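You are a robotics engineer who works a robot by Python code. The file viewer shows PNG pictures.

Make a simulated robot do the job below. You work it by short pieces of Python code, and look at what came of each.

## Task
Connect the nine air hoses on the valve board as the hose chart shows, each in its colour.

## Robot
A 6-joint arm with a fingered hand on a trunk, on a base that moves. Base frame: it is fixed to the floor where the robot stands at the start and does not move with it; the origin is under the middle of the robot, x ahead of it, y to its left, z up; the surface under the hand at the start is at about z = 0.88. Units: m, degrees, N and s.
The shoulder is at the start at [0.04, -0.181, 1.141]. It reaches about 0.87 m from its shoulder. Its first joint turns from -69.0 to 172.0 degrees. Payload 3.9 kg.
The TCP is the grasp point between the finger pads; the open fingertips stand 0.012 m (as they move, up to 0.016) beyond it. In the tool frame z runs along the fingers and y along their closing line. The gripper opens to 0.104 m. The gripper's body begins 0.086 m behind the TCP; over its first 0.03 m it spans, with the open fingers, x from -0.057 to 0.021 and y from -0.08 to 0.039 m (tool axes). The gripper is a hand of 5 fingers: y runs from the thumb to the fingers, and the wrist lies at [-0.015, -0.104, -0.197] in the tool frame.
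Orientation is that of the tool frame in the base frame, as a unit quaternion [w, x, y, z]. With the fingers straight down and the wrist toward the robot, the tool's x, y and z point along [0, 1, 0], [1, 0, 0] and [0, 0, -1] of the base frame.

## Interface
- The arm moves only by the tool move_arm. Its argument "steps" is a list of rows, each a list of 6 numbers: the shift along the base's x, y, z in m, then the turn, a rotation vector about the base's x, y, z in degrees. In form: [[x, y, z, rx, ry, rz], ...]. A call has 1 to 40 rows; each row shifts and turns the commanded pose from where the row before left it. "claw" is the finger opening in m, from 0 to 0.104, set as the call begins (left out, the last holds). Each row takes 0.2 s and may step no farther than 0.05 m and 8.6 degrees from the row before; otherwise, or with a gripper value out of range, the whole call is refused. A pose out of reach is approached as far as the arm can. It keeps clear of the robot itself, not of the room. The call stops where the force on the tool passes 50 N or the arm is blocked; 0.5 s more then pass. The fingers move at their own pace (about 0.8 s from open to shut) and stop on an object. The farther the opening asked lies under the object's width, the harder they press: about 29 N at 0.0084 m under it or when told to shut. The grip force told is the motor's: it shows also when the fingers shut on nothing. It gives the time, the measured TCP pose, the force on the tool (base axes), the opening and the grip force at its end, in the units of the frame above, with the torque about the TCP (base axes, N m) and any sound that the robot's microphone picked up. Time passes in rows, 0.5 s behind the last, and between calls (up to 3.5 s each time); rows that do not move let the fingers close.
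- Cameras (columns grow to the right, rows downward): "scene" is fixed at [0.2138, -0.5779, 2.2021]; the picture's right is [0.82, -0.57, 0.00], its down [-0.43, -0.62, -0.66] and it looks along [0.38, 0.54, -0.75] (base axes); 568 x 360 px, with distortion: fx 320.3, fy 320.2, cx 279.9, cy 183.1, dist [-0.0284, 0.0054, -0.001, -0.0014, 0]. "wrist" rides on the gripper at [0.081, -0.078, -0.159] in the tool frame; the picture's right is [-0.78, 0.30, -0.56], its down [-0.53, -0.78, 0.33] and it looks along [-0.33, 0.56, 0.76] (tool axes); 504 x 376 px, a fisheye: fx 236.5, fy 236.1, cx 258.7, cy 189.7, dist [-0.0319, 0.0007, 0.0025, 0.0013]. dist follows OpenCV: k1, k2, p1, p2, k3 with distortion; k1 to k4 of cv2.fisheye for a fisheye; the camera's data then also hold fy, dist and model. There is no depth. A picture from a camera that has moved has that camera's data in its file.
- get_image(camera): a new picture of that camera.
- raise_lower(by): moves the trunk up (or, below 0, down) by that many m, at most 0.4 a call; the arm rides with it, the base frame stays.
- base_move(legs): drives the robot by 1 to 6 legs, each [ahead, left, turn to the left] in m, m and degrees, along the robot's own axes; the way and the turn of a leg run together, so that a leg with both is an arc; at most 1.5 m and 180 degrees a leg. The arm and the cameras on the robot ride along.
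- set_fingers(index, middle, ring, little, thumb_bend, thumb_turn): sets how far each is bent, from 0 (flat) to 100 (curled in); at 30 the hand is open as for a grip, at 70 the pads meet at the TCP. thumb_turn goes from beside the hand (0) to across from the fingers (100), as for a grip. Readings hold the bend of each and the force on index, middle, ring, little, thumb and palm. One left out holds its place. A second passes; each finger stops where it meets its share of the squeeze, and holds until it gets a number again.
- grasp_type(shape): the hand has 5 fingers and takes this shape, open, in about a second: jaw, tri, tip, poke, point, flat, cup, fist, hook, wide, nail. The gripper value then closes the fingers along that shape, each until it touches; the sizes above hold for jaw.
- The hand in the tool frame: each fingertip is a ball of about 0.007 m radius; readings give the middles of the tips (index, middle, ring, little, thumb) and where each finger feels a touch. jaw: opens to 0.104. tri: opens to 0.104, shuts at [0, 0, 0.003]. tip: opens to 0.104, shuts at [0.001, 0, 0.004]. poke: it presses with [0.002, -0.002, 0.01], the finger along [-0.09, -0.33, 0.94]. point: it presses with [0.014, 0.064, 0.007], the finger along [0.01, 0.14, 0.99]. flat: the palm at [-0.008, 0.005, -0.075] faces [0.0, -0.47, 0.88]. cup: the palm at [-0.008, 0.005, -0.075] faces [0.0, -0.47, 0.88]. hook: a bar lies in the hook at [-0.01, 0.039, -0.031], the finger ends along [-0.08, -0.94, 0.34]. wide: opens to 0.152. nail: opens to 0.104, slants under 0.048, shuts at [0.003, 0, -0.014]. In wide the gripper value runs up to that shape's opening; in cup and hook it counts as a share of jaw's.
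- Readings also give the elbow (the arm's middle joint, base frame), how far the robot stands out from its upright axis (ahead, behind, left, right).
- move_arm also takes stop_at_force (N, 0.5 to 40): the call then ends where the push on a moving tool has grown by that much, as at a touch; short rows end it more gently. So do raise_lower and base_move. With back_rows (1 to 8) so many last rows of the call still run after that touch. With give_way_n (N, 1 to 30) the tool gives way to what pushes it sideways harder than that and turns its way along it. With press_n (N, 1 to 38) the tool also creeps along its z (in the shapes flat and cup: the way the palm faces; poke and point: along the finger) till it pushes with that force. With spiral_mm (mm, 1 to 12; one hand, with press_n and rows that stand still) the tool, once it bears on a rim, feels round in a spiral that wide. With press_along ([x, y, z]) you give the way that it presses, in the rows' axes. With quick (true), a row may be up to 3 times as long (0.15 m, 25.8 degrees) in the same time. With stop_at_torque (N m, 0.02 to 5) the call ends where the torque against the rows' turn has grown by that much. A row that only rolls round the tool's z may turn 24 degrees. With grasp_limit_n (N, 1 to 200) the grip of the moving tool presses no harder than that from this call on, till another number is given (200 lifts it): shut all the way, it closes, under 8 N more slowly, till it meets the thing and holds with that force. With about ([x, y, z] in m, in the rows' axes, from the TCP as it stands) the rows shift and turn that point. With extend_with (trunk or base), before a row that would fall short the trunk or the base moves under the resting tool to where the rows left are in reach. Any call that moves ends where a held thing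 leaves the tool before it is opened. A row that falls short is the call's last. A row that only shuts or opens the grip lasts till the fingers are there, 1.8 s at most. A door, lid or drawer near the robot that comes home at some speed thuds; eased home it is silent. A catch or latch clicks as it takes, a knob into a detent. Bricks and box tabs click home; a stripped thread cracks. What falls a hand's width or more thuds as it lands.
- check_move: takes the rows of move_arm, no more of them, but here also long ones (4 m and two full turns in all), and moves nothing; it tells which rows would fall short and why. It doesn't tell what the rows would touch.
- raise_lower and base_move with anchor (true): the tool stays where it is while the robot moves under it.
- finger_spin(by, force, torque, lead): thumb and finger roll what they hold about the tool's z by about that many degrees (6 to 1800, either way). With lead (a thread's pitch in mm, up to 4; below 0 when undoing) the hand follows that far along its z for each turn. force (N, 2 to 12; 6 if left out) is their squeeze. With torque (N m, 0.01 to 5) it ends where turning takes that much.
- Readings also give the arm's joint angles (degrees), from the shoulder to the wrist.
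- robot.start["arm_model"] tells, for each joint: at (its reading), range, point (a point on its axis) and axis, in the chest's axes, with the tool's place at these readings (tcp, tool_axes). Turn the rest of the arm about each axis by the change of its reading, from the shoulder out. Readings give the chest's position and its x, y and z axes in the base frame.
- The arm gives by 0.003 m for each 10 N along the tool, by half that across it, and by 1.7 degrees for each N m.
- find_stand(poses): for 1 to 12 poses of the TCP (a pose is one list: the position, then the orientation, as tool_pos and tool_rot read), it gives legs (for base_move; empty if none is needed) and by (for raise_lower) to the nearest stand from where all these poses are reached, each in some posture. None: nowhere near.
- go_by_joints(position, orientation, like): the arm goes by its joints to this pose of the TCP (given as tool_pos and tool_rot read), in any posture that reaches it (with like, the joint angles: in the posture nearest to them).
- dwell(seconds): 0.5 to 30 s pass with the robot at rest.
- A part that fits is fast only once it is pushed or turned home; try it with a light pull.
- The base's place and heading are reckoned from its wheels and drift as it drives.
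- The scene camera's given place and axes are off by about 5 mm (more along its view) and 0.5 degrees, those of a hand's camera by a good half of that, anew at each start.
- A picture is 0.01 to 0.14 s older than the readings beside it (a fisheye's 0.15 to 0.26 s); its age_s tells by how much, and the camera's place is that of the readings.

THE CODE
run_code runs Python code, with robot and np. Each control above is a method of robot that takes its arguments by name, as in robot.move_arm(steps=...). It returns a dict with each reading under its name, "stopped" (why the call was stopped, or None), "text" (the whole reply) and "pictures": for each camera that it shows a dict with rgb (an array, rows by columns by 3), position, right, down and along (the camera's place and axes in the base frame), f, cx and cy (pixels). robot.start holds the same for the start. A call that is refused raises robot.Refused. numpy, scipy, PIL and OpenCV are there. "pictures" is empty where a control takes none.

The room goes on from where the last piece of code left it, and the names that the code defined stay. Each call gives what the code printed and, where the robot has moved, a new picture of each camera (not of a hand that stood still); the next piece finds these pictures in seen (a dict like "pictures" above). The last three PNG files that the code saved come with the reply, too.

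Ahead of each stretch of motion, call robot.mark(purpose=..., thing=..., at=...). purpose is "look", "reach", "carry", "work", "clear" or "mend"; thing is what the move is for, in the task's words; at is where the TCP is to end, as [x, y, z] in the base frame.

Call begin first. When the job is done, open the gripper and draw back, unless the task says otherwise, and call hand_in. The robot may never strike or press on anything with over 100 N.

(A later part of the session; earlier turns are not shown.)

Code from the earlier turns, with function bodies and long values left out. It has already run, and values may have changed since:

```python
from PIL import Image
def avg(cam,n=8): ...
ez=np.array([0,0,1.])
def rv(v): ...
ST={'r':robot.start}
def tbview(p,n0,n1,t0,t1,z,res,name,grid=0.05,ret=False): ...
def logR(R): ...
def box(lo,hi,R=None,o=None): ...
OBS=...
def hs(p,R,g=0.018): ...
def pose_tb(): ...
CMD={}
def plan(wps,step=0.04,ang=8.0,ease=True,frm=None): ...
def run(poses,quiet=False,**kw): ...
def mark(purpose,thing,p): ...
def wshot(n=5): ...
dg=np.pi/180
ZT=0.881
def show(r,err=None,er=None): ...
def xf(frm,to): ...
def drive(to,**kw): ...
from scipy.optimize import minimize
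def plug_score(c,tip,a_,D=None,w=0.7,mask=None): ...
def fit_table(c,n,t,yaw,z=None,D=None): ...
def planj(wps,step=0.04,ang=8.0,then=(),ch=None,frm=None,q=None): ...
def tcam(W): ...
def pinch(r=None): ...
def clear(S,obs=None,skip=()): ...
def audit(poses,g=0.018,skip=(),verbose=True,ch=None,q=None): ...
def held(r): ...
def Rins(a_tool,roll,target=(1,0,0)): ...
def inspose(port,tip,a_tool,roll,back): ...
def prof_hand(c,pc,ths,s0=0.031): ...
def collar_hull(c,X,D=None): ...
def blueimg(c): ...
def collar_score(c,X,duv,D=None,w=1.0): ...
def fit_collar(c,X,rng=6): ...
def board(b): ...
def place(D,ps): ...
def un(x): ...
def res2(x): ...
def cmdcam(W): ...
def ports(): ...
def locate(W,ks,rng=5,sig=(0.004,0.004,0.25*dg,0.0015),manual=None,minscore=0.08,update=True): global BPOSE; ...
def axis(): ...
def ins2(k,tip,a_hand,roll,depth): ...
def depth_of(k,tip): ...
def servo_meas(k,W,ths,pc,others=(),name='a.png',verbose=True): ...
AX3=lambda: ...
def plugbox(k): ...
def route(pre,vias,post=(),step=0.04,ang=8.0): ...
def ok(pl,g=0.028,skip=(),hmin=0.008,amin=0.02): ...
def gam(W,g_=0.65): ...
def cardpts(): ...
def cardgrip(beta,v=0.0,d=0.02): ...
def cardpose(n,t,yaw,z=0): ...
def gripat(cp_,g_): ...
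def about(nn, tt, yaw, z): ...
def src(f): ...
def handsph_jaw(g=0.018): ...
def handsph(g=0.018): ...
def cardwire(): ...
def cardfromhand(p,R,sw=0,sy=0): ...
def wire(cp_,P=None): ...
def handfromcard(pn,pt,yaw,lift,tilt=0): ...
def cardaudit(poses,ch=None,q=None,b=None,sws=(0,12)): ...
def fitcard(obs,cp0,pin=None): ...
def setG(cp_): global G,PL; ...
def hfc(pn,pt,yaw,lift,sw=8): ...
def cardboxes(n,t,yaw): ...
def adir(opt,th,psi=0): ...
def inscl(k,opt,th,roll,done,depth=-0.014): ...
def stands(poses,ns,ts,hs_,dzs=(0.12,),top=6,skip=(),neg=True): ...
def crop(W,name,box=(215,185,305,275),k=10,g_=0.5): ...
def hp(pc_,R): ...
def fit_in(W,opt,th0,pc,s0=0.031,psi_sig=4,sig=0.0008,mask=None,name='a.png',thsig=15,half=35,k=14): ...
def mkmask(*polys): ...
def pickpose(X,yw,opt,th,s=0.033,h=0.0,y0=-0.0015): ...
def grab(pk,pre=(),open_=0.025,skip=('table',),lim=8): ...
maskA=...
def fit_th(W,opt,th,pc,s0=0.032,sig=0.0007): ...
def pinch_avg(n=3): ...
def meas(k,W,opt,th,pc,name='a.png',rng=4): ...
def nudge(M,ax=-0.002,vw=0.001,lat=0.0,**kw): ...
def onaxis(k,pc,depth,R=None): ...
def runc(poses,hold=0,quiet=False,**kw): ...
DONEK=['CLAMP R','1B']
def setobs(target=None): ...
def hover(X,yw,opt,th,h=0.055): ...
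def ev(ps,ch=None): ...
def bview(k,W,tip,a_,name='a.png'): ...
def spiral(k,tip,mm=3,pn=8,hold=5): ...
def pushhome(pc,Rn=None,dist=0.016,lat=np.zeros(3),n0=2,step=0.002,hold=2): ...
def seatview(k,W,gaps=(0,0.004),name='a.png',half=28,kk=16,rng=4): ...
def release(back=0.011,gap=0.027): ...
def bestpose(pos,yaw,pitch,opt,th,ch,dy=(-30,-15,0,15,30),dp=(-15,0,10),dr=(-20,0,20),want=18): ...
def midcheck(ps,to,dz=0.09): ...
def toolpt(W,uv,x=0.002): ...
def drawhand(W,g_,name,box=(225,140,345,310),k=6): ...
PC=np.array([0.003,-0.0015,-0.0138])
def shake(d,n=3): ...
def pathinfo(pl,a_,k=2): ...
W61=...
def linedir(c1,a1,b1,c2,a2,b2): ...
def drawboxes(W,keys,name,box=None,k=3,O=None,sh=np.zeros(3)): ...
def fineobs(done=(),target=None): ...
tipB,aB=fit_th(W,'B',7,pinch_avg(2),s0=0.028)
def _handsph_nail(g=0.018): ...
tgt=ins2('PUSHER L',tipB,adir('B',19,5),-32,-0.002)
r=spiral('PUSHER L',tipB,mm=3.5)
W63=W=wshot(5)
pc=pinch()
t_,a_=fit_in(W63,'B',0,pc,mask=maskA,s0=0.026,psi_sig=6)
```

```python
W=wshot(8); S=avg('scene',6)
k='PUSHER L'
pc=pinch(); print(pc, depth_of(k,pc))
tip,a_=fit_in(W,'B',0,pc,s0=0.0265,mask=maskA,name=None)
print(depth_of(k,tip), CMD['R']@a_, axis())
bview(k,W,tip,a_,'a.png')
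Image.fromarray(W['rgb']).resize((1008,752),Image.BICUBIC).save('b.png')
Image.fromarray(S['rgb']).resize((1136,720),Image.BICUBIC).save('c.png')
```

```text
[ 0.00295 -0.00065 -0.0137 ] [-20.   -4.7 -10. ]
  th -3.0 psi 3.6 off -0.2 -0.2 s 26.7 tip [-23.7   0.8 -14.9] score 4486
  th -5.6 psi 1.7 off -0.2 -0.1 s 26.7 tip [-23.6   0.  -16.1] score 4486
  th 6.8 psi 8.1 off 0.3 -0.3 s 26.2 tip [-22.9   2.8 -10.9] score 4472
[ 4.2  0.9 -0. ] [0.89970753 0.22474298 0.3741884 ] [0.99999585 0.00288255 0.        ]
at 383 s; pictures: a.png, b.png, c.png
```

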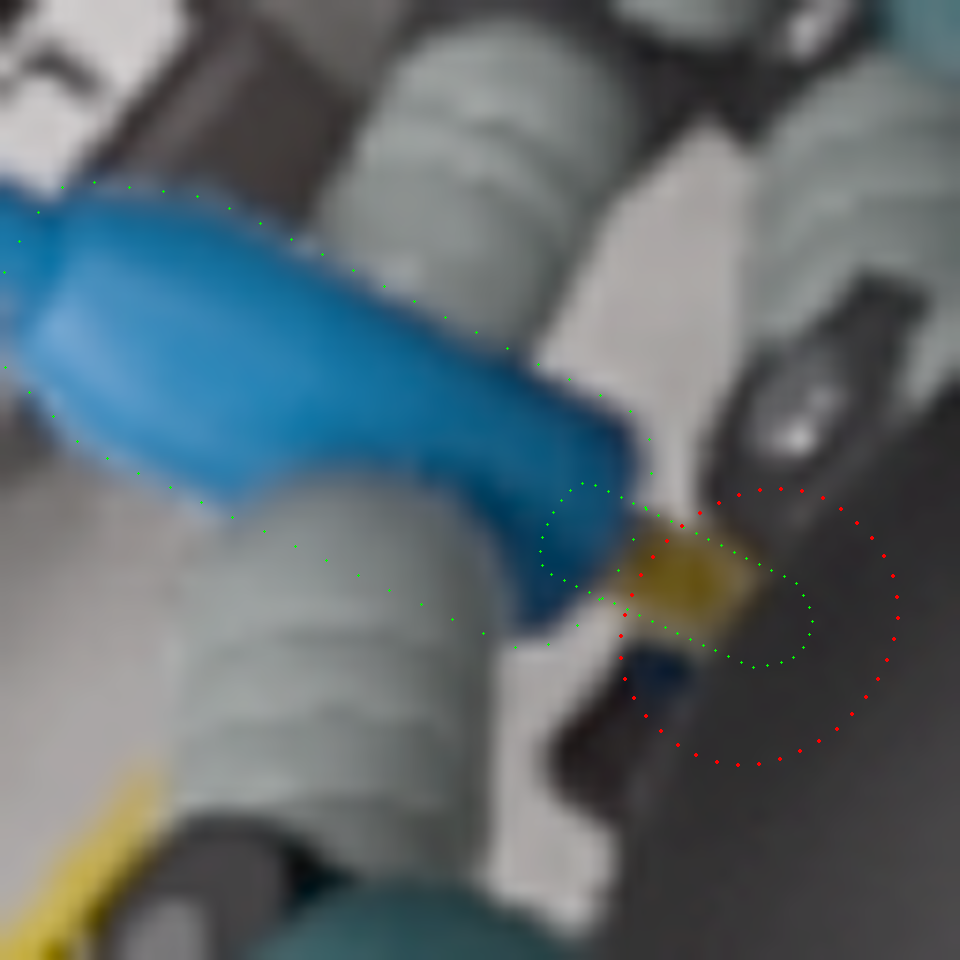

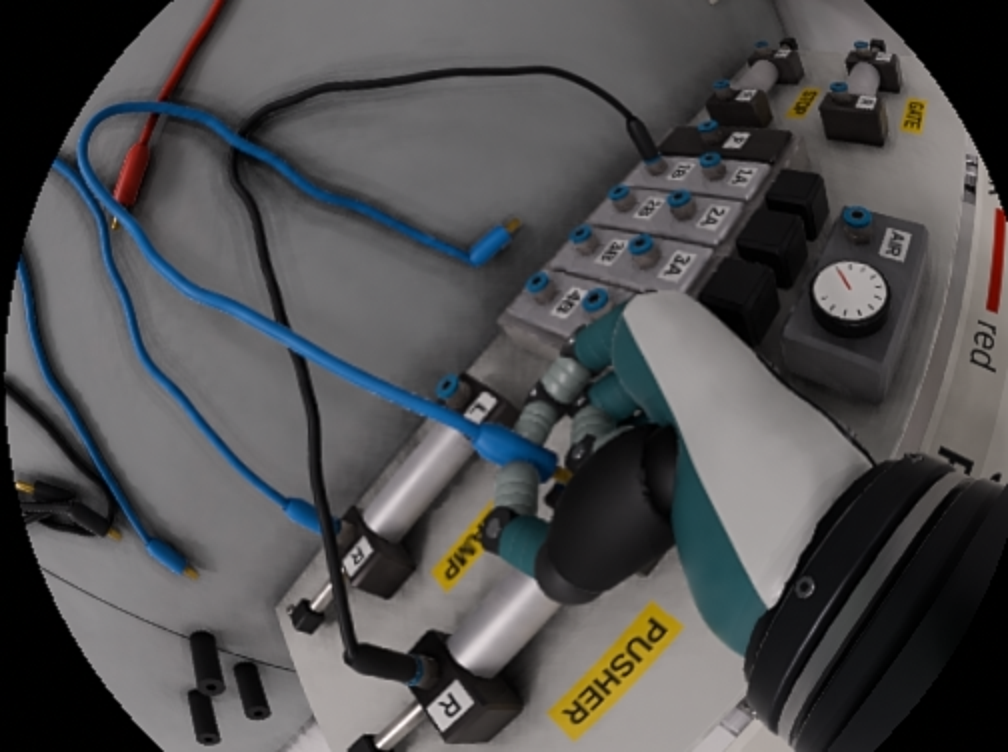

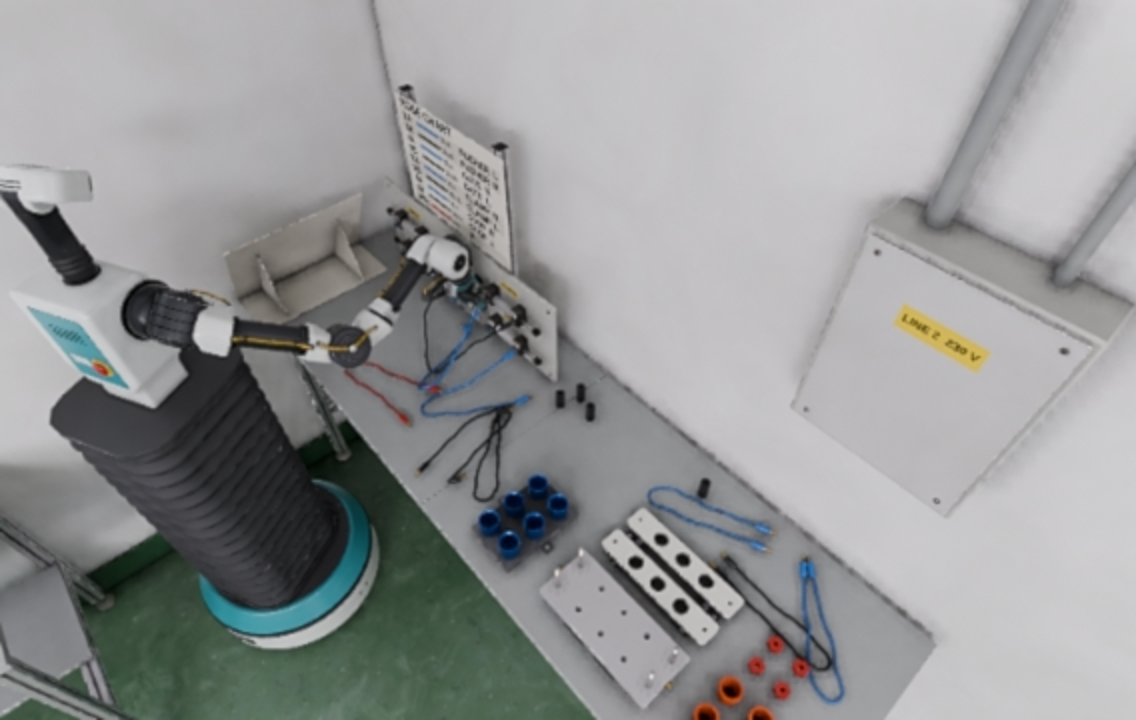

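```python
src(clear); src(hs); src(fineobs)
for th in (23,28,33,38):
    print(th,[ (roll,inscl(k,'B',th,roll,DONEK,depth=-0.0115)) for roll in (-25,-32,-40)])
```

```text
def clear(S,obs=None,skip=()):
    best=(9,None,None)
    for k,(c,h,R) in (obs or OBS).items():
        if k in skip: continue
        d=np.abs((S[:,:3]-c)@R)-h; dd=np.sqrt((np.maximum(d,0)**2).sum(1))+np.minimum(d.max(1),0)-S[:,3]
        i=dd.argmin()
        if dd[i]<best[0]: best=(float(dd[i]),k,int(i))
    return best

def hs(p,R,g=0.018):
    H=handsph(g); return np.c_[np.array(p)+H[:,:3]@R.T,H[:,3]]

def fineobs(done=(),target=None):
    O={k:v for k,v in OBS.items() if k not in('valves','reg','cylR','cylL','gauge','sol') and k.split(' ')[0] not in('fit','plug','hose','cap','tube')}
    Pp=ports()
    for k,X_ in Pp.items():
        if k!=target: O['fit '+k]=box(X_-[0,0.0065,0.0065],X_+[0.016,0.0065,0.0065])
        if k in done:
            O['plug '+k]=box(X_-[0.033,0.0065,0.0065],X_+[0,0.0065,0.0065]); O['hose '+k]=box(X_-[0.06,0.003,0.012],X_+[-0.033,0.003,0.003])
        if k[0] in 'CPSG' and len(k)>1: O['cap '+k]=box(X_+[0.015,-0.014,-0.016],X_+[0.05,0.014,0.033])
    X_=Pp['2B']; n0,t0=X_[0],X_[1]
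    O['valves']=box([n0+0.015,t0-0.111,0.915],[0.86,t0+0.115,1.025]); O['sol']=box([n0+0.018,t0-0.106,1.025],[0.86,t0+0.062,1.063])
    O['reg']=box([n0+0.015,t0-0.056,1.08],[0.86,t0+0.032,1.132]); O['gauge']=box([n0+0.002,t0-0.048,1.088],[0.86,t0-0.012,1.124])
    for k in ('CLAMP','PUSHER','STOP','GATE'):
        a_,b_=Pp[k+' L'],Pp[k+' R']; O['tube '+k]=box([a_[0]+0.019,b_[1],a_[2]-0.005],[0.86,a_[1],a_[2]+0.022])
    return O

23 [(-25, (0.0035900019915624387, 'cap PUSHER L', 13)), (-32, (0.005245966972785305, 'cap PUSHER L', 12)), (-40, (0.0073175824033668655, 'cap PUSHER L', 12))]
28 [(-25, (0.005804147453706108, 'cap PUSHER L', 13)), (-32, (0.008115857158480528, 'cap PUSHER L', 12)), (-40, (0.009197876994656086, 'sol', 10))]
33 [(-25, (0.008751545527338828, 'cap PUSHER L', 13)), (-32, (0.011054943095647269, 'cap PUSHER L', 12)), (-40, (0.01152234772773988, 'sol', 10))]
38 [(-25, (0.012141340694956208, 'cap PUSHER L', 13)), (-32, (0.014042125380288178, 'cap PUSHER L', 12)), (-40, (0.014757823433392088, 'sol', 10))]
at 383 s; pictures: none, as the robot has not moved
```

```python
k='PUSHER L'; pc=pinch()
Rn=Rins(adir('B',27,3),-33,axis()); print(np.degrees(logR(Rn@CMD['R'].T)).round(1))
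P0=CMD['p']+CMD['R']@pc; X=ports()[k]; tp=CMD['p']+CMD['R']@tip; L=np.linalg.norm(tp-P0); u0=(P0-tp)/L
w=np.degrees(logR(Rn@CMD['R'].T)); pl=[]
for i in range(1,6):
    f=i/5; u=u0*(1-f)-axis()*f; u/=np.linalg.norm(u); R=rv(w*f)@CMD['R']
    c=tp+u*L+f*((X-tp)-axis()*((X-tp)@axis()))
    pl.append((c-R@pc,R))
print([( (p+R@pc-X)*1e3).round(1) for p,R in pl])
mark('work','blue hose plug into PUSHER L',pl[-1][0])
r=run(pl,hold=3,press_n=4,press_along=AX3())
pc=pinch(); print(depth_of(k,pc), r['fingertips'][0], r['fingertips'][4])
W=wshot(6); tip,a_=fit_in(W,'B',22,pc,s0=0.0267,mask=maskA,name=None); print(depth_of(k,tip),CMD['R']@a_); bview(k,W,tip,a_)
```

```text
[-0.8 -3.   3.1]
[array([-20.9,  -3.9,  -8.1]), array([-21.6,  -3. ,  -6.2]), array([-22.1,  -2. ,  -4.1]), array([-22.5,  -1. ,  -2. ]), array([-22.6,  -0.1,   0. ])]
t 384.4 stop: None | tcp [0.8008 0.4645 1.0369] err mm [ 1.8 -2.3 -1.5] [-0.   0.2 -0.3] | F [-4.1 -1.  -5.3] gap 0.0059 grip 16.0 ff [19.0, 0.0, 0.0, 0.0, 14.4, 0.1]
    {'mean force': [-3.52, -1.3, -5.57], 'touch': [[0.0003, 0.0046, -0.0104], None, None, None, [0.0024, -0.0069, -0.0148]]}
[-18.8  -3.   -1.4] [0.0039, 0.0097, -0.0136] [0.0034, -0.0123, -0.0161]
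  th 20.3 psi 1.6 off 0.2 0.2 s 24.2 tip [-21.4  -0.3  -4.4] score 4020
  th 20.4 psi 1.6 off 0.2 0.2 s 24.2 tip [-21.4  -0.2  -4.4] score 4019
  th 20.6 psi 1.8 off 0.3 0.2 s 24.2 tip [-21.4  -0.2  -4.4] score 4019
[ 5.2 -1.8  1.3] [0.99338788 0.03820144 0.10826433]
at 384 s; pictures: scene, wrist, a.png
```

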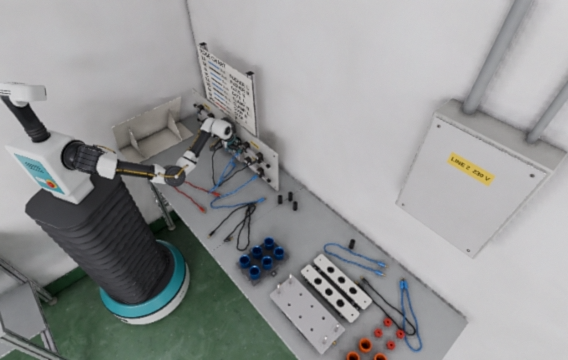

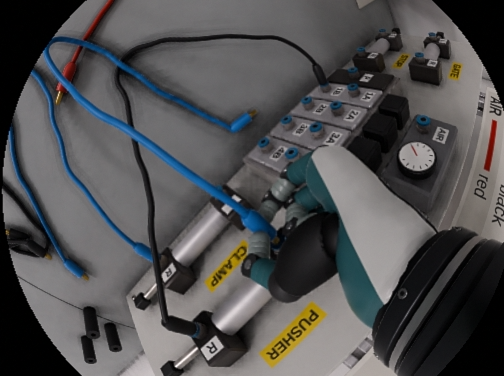

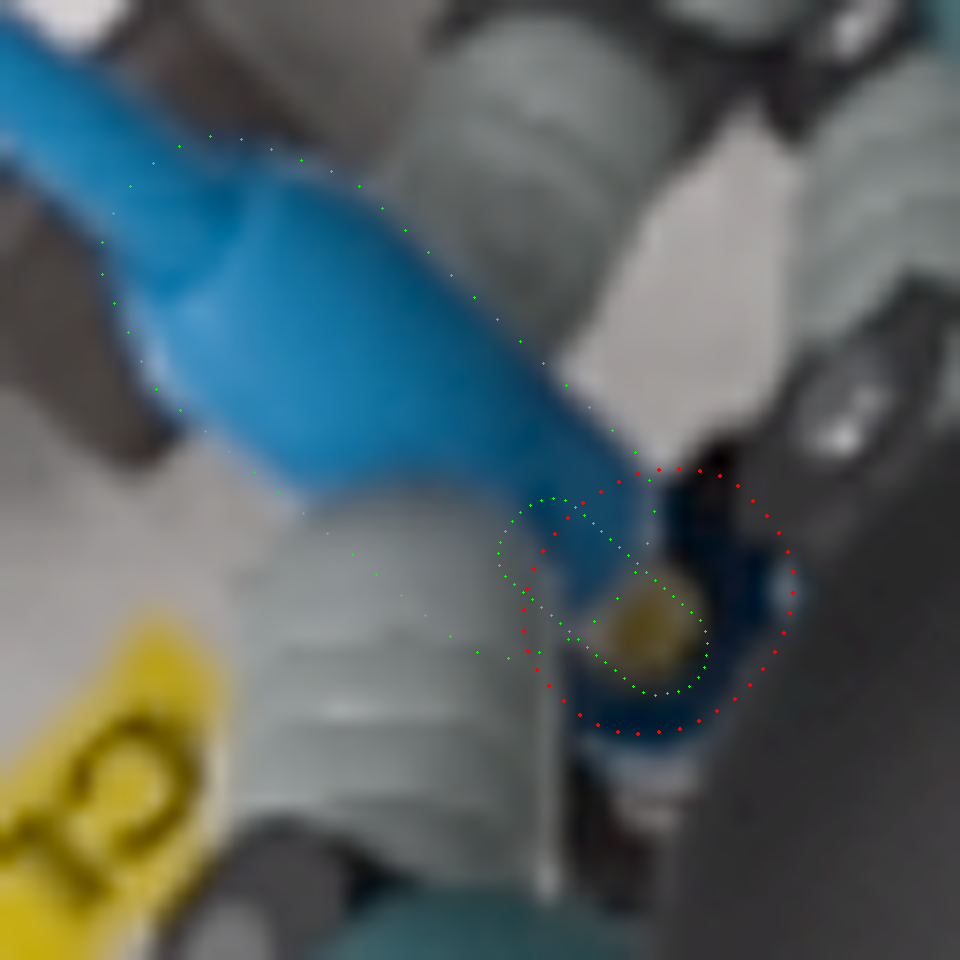

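```python
r=runc([],hold=2,claw=0,grasp_limit_n=28)
r=pushhome(pc,dist=0.012,lat=np.array([0,0.0005,-0.0008]),hold=3)
pc2=pinch(); print(depth_of(k,pc2), r['fingertips'][0], r['fingertips'][4], r.get('sound'))
W=wshot(6); W['meas']=pose_tb(); seatview(k,W)
```

```text
t 385.1 stop: None | tcp [0.8009 0.4641 1.0374] err mm [ 0.1 -0.4  0.5] [0. 0. 0.] | F [-1.5 -2.7 -3.8] gap 0.0055 grip 27.7 ff [26.2, 0.0, 0.0, 0.0, 24.2, 0.0]
    {'mean force': [-2.14, -1.6, -4.33], 'touch': [[0.0022, 0.0053, -0.0101], None, None, None, [0.0012, -0.0065, -0.014]]}
t 387.0 stop: None | tcp [0.8065 0.4652 1.0367] err mm [-6.3  0.1  0.6] [0. 0. 0.] | F [-15.9  -1.4  -3.1] gap 0.0059 grip 27.3 ff [30.7, 0.0, 0.0, 0.0, 27.4, 0.0]
    {'mean force': [-15.46, -3.09, -3.56], 'touch': [[0.0032, 0.0051, -0.0099], None, None, None, [0.0023, -0.0069, -0.015]]}
[-8.  -2.6 -3. ] [0.0042, 0.0095, -0.0133] [0.0019, -0.0121, -0.0163] None
at 387 s; pictures: scene, wrist, a.png
```

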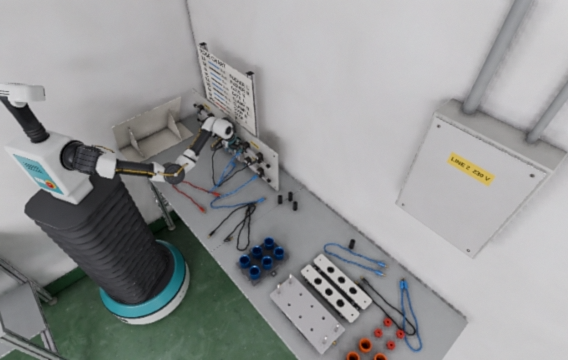

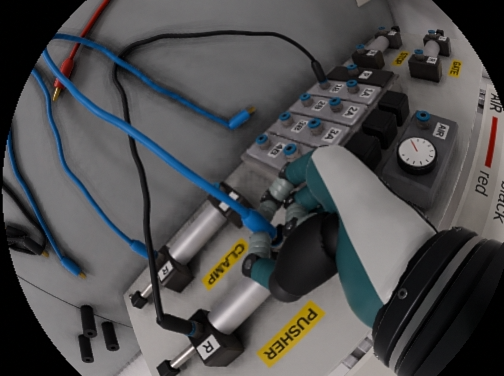

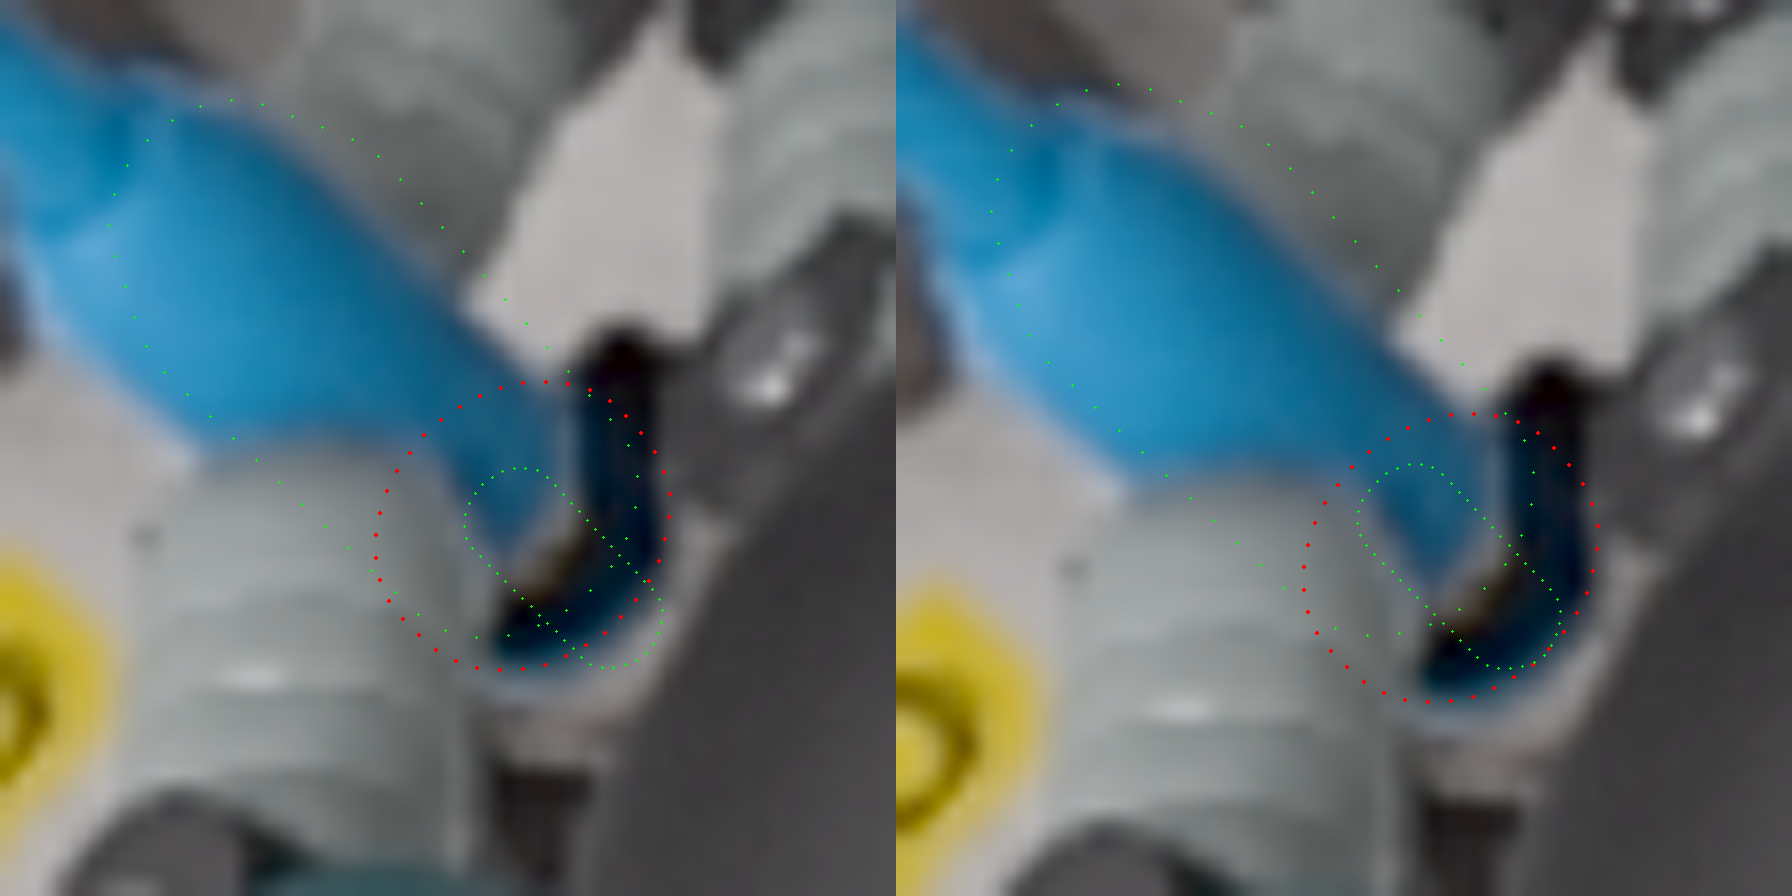

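```python
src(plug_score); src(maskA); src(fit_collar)
def fit_seat(k,W,name='a.png',X=None,sig=0.0007,pivot=0.002,verbose=True):
    W=dict(W); W['cmd']=W.get('meas',W['cmd']); c=tcam(W); p,R=W['cmd']; X=ports()[k] if X is None else X
    A_=axis(); l=np.cross(ez,A_)
    def mk(x):
        a=A_+l*np.tan(np.radians(x[0]*3))+ez*np.tan(np.radians(x[1]*3)); a/=np.linalg.norm(a)
        tp=X+A_*pivot+l*x[3]*1e-3+ez*x[4]*1e-3+a*(0.008+x[2]*1e-3)
        return R.T@(tp-p),R.T@a
    f=lambda x,w:-plug_score(c,*mk(x),None,w,maskA)+40*((x[3]*1e-3/sig)**2+(x[4]*1e-3/sig)**2)
    out=[]
    for x0 in ([0,0,0,0,0],[2,2,0,0,0],[-2,2,0,0,0],[2,-2,0,0,0],[0,0,4,0,0],[0,0,-4,0,0],[3,4,0,0,0]):
        x=np.array(x0,float)
        for w in (1.4,0.7):
            s_=minimize(f,x,args=(w,),method='Nelder-Mead',options=dict(initial_simplex=x+np.vstack([np.zeros(5),np.eye(5)*w]),xatol=0.05,fatol=1)); x=s_.x
        out.append((s_.fun,x))
    out.sort(key=lambda z:z[0])
    for fu,x in out[:4]: print('  left %.1f up %.1f depth %.1f off %.1f %.1f'%(x[0]*3,x[1]*3,(0.008+pivot)*1e3+x[2],x[3],x[4]),round(-fu))
    t_,a=mk(out[0][1]); bview(k,W,t_,a,name); return t_,a
tip,a_=fit_seat(k,W)
```

```text
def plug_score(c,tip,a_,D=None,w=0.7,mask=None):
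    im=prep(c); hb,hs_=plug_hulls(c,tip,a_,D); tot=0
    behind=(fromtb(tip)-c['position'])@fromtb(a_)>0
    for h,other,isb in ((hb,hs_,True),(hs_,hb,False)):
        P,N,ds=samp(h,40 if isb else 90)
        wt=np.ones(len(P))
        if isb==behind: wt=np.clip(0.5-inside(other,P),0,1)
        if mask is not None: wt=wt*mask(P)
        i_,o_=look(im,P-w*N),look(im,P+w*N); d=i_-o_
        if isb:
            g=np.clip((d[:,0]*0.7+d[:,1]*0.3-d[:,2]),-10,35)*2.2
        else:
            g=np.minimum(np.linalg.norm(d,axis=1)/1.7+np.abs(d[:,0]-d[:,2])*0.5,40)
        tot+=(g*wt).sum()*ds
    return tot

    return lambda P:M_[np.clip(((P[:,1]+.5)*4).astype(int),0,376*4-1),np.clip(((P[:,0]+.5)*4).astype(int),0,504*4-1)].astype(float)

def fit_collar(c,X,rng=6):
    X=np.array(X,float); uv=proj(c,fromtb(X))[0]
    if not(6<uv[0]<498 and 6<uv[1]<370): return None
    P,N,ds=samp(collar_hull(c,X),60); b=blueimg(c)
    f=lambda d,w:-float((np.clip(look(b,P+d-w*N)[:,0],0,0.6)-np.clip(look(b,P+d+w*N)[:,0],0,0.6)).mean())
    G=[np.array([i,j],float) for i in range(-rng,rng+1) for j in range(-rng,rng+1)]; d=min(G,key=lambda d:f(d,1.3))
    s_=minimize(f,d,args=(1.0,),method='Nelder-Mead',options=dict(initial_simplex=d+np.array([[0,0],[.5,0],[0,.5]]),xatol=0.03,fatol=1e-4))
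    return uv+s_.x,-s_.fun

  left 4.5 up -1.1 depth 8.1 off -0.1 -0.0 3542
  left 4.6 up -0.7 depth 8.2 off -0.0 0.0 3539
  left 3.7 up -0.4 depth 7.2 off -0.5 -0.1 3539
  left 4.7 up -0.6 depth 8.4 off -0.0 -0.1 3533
at 387 s; pictures: a.png
```

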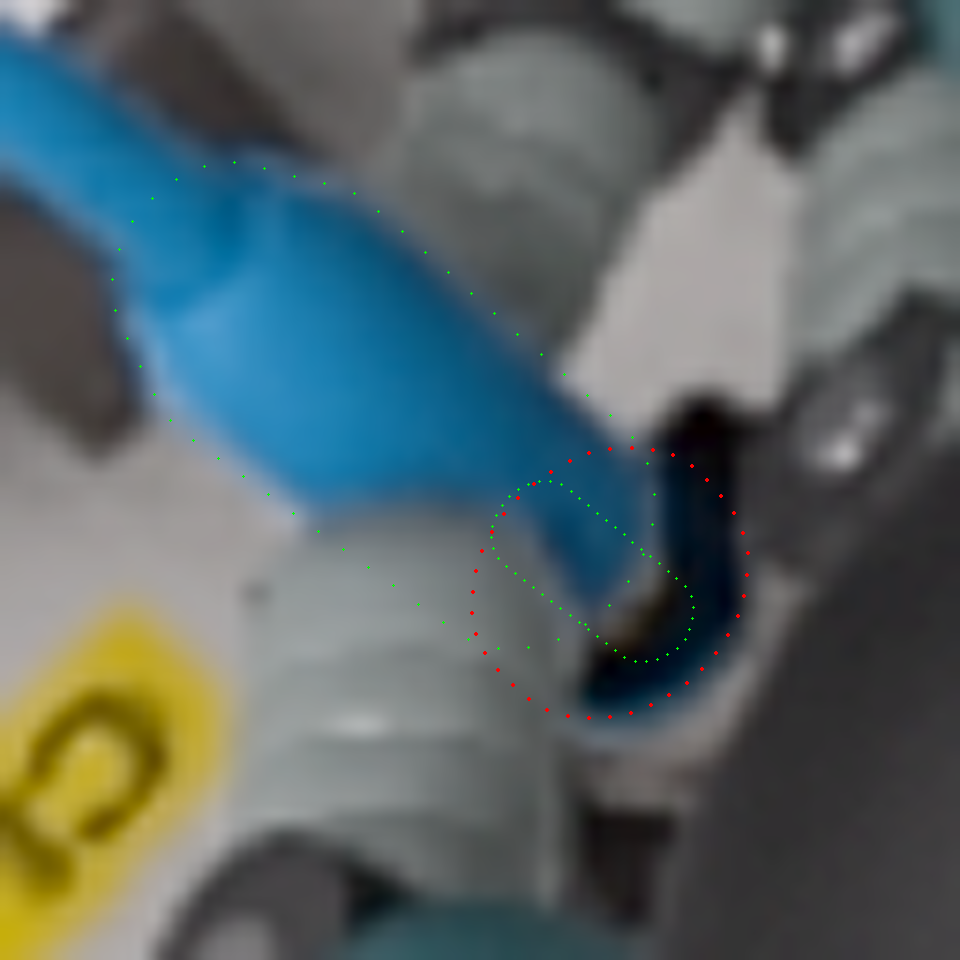

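```python
r=pushhome(pc,dist=0.006,lat=np.array([0,0.001,0.0003]),hold=3)
print(depth_of(k,pinch()), r['fingertips'][0], r['fingertips'][4], [l for l in r['text'].split('\n') if 'sound' in l or 'hear' in l])
W=wshot(6); W['meas']=pose_tb(); tip,a_=fit_seat(k,W)
```

```text
t 388.3 stop: None | tcp [0.8128 0.4655 1.0359] err mm [-6.  -0.6 -0.5] [0. 0. 0.] | F [-14.3  -1.   -4. ] gap 0.006 grip 28.1 ff [32.3, 0.0, 0.0, 0.0, 29.0, 0.0]
    {'mean force': [-14.79, -2.71, -3.69], 'touch': [[0.0023, 0.0048, -0.0119], None, None, None, [0.003, -0.0073, -0.0154]], 'heard': 'snap'}
[-2.4 -1.3 -1.6] [0.0042, 0.0095, -0.0133] [0.0041, -0.0106, -0.0166] ['heard: snap']
  left 2.0 up 15.2 depth 18.4 off -0.5 -0.0 3279
  left 2.2 up 16.2 depth 18.5 off -0.4 0.0 3274
  left 1.6 up 14.7 depth 17.9 off -0.6 0.3 3267
  left 3.0 up 16.8 depth 19.0 off -0.1 -0.1 3256
at 388 s; pictures: scene, wrist, a.png
```

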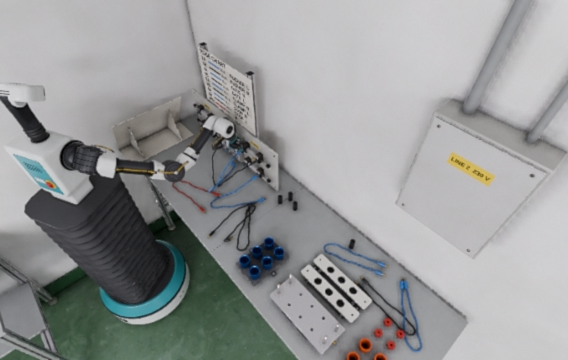

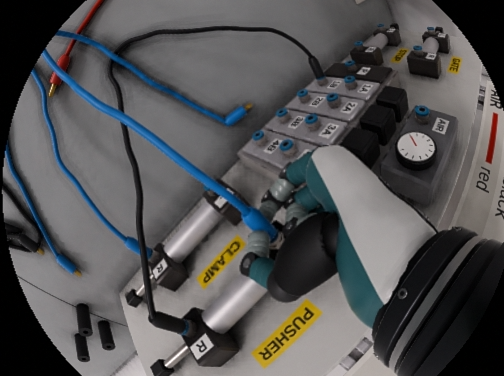

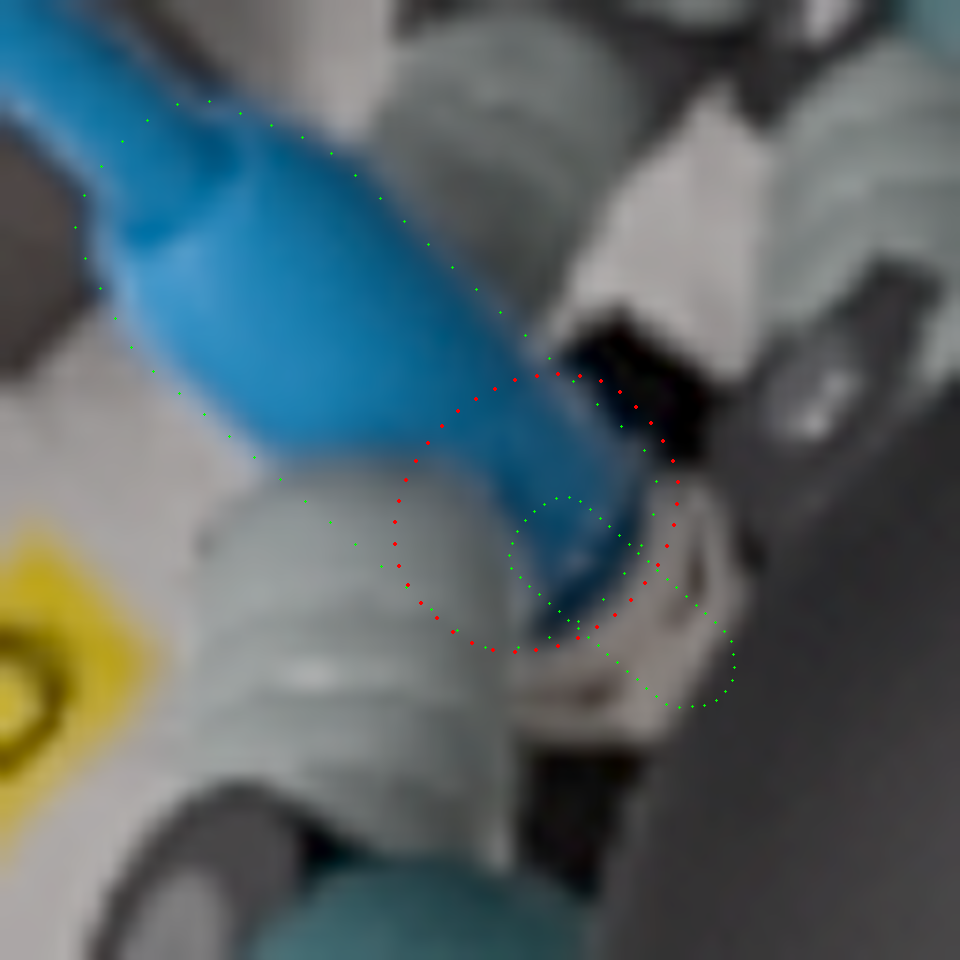

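```python
r=pushhome(pc,dist=0.003,hold=2)
print(depth_of(k,pinch()))
W=wshot(6); W['meas']=pose_tb(); seatview(k,W,gaps=(0,))
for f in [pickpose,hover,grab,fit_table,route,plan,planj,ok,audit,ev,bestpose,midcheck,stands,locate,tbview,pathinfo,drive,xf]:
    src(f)
```

```text
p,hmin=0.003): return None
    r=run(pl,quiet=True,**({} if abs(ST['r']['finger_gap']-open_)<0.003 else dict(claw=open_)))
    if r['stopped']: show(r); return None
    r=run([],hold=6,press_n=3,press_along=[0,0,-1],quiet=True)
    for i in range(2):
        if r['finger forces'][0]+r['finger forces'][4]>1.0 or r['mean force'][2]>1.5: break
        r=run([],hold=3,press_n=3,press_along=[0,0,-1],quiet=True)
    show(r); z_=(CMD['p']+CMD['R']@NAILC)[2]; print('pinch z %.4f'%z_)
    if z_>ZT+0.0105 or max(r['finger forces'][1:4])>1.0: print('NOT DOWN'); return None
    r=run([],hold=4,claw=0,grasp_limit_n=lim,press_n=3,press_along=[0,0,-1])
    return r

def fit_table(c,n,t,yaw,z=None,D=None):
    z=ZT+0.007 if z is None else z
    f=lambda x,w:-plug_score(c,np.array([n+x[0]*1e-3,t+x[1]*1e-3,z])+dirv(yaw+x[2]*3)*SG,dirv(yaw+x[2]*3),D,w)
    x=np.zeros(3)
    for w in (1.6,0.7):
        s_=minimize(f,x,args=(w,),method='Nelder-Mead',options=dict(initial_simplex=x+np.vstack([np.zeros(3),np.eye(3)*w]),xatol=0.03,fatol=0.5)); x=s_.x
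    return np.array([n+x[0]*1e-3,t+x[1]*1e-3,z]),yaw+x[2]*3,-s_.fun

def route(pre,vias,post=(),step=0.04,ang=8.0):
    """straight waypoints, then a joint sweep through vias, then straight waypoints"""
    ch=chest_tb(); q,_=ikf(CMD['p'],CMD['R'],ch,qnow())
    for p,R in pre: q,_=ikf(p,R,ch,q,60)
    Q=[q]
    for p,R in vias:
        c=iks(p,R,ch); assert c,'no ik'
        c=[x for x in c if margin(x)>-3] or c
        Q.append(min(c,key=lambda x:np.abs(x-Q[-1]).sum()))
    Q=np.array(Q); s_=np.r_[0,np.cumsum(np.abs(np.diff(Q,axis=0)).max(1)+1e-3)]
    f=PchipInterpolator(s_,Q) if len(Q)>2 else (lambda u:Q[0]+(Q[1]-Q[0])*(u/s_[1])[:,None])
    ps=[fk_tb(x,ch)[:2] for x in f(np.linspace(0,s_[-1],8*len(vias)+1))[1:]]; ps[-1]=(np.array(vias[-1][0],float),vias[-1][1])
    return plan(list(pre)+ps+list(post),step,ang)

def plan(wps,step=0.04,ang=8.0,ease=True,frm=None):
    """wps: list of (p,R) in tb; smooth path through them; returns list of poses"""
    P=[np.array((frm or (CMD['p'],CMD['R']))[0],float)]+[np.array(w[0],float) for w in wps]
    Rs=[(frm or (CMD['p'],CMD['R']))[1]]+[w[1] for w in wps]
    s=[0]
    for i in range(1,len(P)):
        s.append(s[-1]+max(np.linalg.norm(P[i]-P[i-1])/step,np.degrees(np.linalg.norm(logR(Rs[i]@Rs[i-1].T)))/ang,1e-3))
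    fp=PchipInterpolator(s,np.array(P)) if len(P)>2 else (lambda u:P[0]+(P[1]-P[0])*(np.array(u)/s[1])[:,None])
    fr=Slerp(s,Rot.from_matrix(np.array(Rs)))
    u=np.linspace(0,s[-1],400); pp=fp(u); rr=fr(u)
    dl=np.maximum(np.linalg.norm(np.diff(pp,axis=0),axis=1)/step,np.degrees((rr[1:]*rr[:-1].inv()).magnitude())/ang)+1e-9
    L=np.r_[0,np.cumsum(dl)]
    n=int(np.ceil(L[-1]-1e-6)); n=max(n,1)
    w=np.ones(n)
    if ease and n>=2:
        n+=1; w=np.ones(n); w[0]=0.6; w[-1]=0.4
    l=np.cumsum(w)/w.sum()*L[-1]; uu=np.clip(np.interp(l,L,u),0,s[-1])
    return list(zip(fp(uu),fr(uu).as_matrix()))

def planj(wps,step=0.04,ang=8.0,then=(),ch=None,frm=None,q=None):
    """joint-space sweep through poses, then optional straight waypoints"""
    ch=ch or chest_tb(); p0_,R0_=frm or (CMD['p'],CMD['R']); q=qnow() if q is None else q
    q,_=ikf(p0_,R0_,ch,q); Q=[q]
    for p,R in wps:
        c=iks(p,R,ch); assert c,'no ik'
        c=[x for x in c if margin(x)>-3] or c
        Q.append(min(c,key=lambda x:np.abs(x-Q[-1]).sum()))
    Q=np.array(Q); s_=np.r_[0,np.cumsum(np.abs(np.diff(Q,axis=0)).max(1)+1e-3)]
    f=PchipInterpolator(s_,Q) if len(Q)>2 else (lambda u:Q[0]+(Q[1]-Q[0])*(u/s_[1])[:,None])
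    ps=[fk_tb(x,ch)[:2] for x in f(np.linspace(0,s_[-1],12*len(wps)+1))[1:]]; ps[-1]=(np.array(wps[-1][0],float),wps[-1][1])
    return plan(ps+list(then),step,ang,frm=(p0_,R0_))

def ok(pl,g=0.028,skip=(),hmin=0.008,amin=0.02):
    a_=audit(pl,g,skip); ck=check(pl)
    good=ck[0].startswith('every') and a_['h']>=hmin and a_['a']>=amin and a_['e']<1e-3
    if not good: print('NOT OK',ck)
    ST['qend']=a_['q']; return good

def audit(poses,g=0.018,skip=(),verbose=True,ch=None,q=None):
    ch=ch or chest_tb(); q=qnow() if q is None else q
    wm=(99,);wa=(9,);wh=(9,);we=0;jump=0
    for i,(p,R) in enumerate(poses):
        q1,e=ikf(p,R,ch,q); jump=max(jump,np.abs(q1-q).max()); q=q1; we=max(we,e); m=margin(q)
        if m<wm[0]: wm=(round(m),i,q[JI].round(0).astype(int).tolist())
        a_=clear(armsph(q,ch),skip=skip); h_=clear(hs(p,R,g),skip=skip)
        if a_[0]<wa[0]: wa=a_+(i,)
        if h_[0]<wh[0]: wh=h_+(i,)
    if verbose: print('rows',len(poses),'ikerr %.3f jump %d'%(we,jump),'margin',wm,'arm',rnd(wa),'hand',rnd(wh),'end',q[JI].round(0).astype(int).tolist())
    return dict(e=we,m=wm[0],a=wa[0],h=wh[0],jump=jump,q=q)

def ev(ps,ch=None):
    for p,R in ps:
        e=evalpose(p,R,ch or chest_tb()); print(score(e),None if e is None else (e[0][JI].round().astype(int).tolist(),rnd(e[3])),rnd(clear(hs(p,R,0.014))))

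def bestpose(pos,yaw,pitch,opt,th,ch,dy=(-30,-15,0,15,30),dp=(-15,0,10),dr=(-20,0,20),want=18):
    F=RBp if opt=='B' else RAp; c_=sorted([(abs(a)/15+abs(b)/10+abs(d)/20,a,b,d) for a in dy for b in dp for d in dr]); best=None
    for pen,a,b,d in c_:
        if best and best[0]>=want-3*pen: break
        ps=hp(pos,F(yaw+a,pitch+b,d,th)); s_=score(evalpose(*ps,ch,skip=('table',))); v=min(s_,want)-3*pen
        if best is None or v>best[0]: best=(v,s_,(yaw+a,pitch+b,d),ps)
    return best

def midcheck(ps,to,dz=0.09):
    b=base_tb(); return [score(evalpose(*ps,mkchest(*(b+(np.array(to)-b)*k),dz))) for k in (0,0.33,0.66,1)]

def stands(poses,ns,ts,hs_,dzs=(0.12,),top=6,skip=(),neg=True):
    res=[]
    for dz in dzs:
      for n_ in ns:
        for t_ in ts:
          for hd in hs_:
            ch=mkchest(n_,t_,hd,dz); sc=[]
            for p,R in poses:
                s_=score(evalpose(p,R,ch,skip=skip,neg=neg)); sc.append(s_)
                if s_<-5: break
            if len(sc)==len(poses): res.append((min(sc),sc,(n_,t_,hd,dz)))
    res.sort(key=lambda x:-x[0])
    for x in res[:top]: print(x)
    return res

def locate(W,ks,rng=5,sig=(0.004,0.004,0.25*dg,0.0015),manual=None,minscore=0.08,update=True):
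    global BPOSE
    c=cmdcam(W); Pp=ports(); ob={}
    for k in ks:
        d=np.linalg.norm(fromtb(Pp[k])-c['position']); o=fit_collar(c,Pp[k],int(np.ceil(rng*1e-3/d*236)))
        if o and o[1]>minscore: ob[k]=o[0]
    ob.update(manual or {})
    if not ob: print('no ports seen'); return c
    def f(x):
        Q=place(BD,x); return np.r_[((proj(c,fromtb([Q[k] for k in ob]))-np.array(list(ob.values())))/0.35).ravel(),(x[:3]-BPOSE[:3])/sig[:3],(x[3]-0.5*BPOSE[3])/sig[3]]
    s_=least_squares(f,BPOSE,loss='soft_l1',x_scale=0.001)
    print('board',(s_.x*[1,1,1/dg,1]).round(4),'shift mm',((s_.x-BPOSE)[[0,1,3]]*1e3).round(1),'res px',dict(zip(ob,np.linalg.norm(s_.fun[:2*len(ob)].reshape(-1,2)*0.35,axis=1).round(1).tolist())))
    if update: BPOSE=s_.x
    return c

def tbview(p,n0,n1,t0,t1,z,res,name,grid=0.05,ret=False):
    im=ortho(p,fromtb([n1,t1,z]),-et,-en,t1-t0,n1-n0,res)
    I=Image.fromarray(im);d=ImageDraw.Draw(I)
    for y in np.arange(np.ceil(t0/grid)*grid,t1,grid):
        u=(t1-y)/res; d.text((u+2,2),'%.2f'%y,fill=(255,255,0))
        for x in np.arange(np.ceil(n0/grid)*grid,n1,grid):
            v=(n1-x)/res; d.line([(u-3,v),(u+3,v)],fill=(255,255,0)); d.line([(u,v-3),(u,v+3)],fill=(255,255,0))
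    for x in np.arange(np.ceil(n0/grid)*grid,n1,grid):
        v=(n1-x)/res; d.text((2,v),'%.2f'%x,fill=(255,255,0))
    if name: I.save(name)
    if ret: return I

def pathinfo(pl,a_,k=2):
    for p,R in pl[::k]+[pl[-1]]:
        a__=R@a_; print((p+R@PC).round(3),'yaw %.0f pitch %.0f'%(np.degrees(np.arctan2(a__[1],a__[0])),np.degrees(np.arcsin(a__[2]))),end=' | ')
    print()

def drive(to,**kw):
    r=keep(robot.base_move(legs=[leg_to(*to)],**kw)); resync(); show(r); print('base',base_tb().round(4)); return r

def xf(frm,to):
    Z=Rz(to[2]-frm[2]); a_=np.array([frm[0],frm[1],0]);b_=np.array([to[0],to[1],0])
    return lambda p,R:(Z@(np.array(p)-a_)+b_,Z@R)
at 389 s; pictures: scene, wrist, a.png
```

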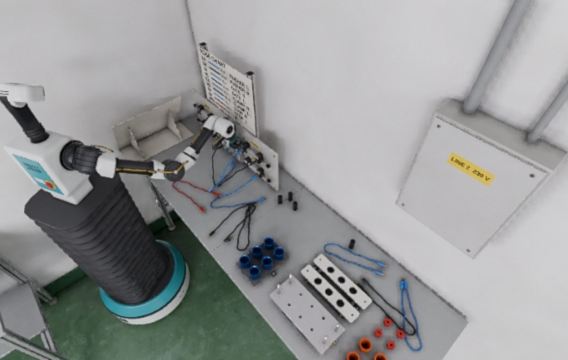

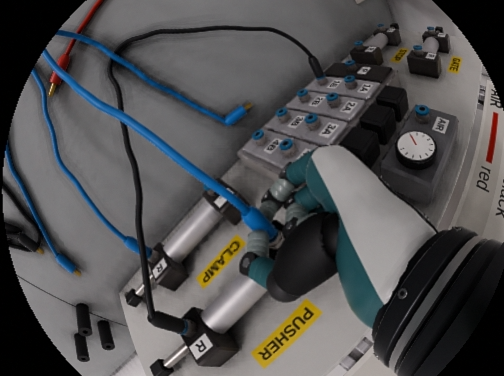

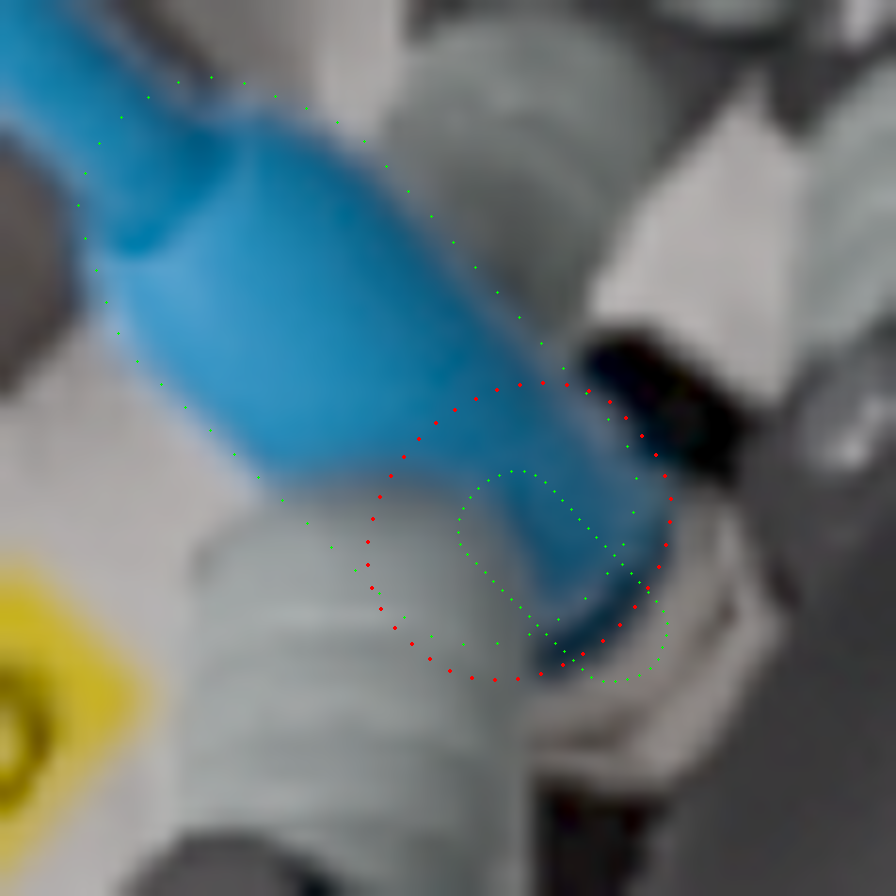

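```python
show(ST['r'])
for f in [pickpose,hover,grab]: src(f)
c=cmdcam(W)
tbview(gam(c,0.8),0.68,0.84,0.46,0.66,ZT+0.007,0.0002,'a.png',grid=0.02)
```

```text
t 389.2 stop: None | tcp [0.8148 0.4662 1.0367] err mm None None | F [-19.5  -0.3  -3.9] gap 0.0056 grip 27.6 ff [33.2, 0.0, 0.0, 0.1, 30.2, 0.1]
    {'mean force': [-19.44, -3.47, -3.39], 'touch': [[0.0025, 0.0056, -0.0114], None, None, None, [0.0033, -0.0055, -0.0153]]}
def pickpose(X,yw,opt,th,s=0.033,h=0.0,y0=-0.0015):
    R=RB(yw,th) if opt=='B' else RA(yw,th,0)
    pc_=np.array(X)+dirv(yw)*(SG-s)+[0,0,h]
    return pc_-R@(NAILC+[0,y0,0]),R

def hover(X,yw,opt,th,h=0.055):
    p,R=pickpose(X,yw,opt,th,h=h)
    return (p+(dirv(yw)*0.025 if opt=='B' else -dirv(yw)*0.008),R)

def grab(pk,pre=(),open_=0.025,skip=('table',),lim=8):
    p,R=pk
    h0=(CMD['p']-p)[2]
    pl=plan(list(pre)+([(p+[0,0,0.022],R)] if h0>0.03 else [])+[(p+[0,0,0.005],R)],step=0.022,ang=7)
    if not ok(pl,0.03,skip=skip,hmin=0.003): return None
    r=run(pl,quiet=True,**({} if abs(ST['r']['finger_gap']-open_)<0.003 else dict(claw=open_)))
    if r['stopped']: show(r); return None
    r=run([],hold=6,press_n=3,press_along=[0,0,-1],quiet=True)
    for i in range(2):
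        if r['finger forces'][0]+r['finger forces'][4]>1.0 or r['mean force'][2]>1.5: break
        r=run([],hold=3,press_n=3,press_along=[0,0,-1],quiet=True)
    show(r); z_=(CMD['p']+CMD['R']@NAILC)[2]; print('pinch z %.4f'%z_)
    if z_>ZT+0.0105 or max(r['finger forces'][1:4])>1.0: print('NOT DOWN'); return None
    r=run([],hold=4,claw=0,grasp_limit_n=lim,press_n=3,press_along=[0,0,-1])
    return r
at 389 s; pictures: a.png
```

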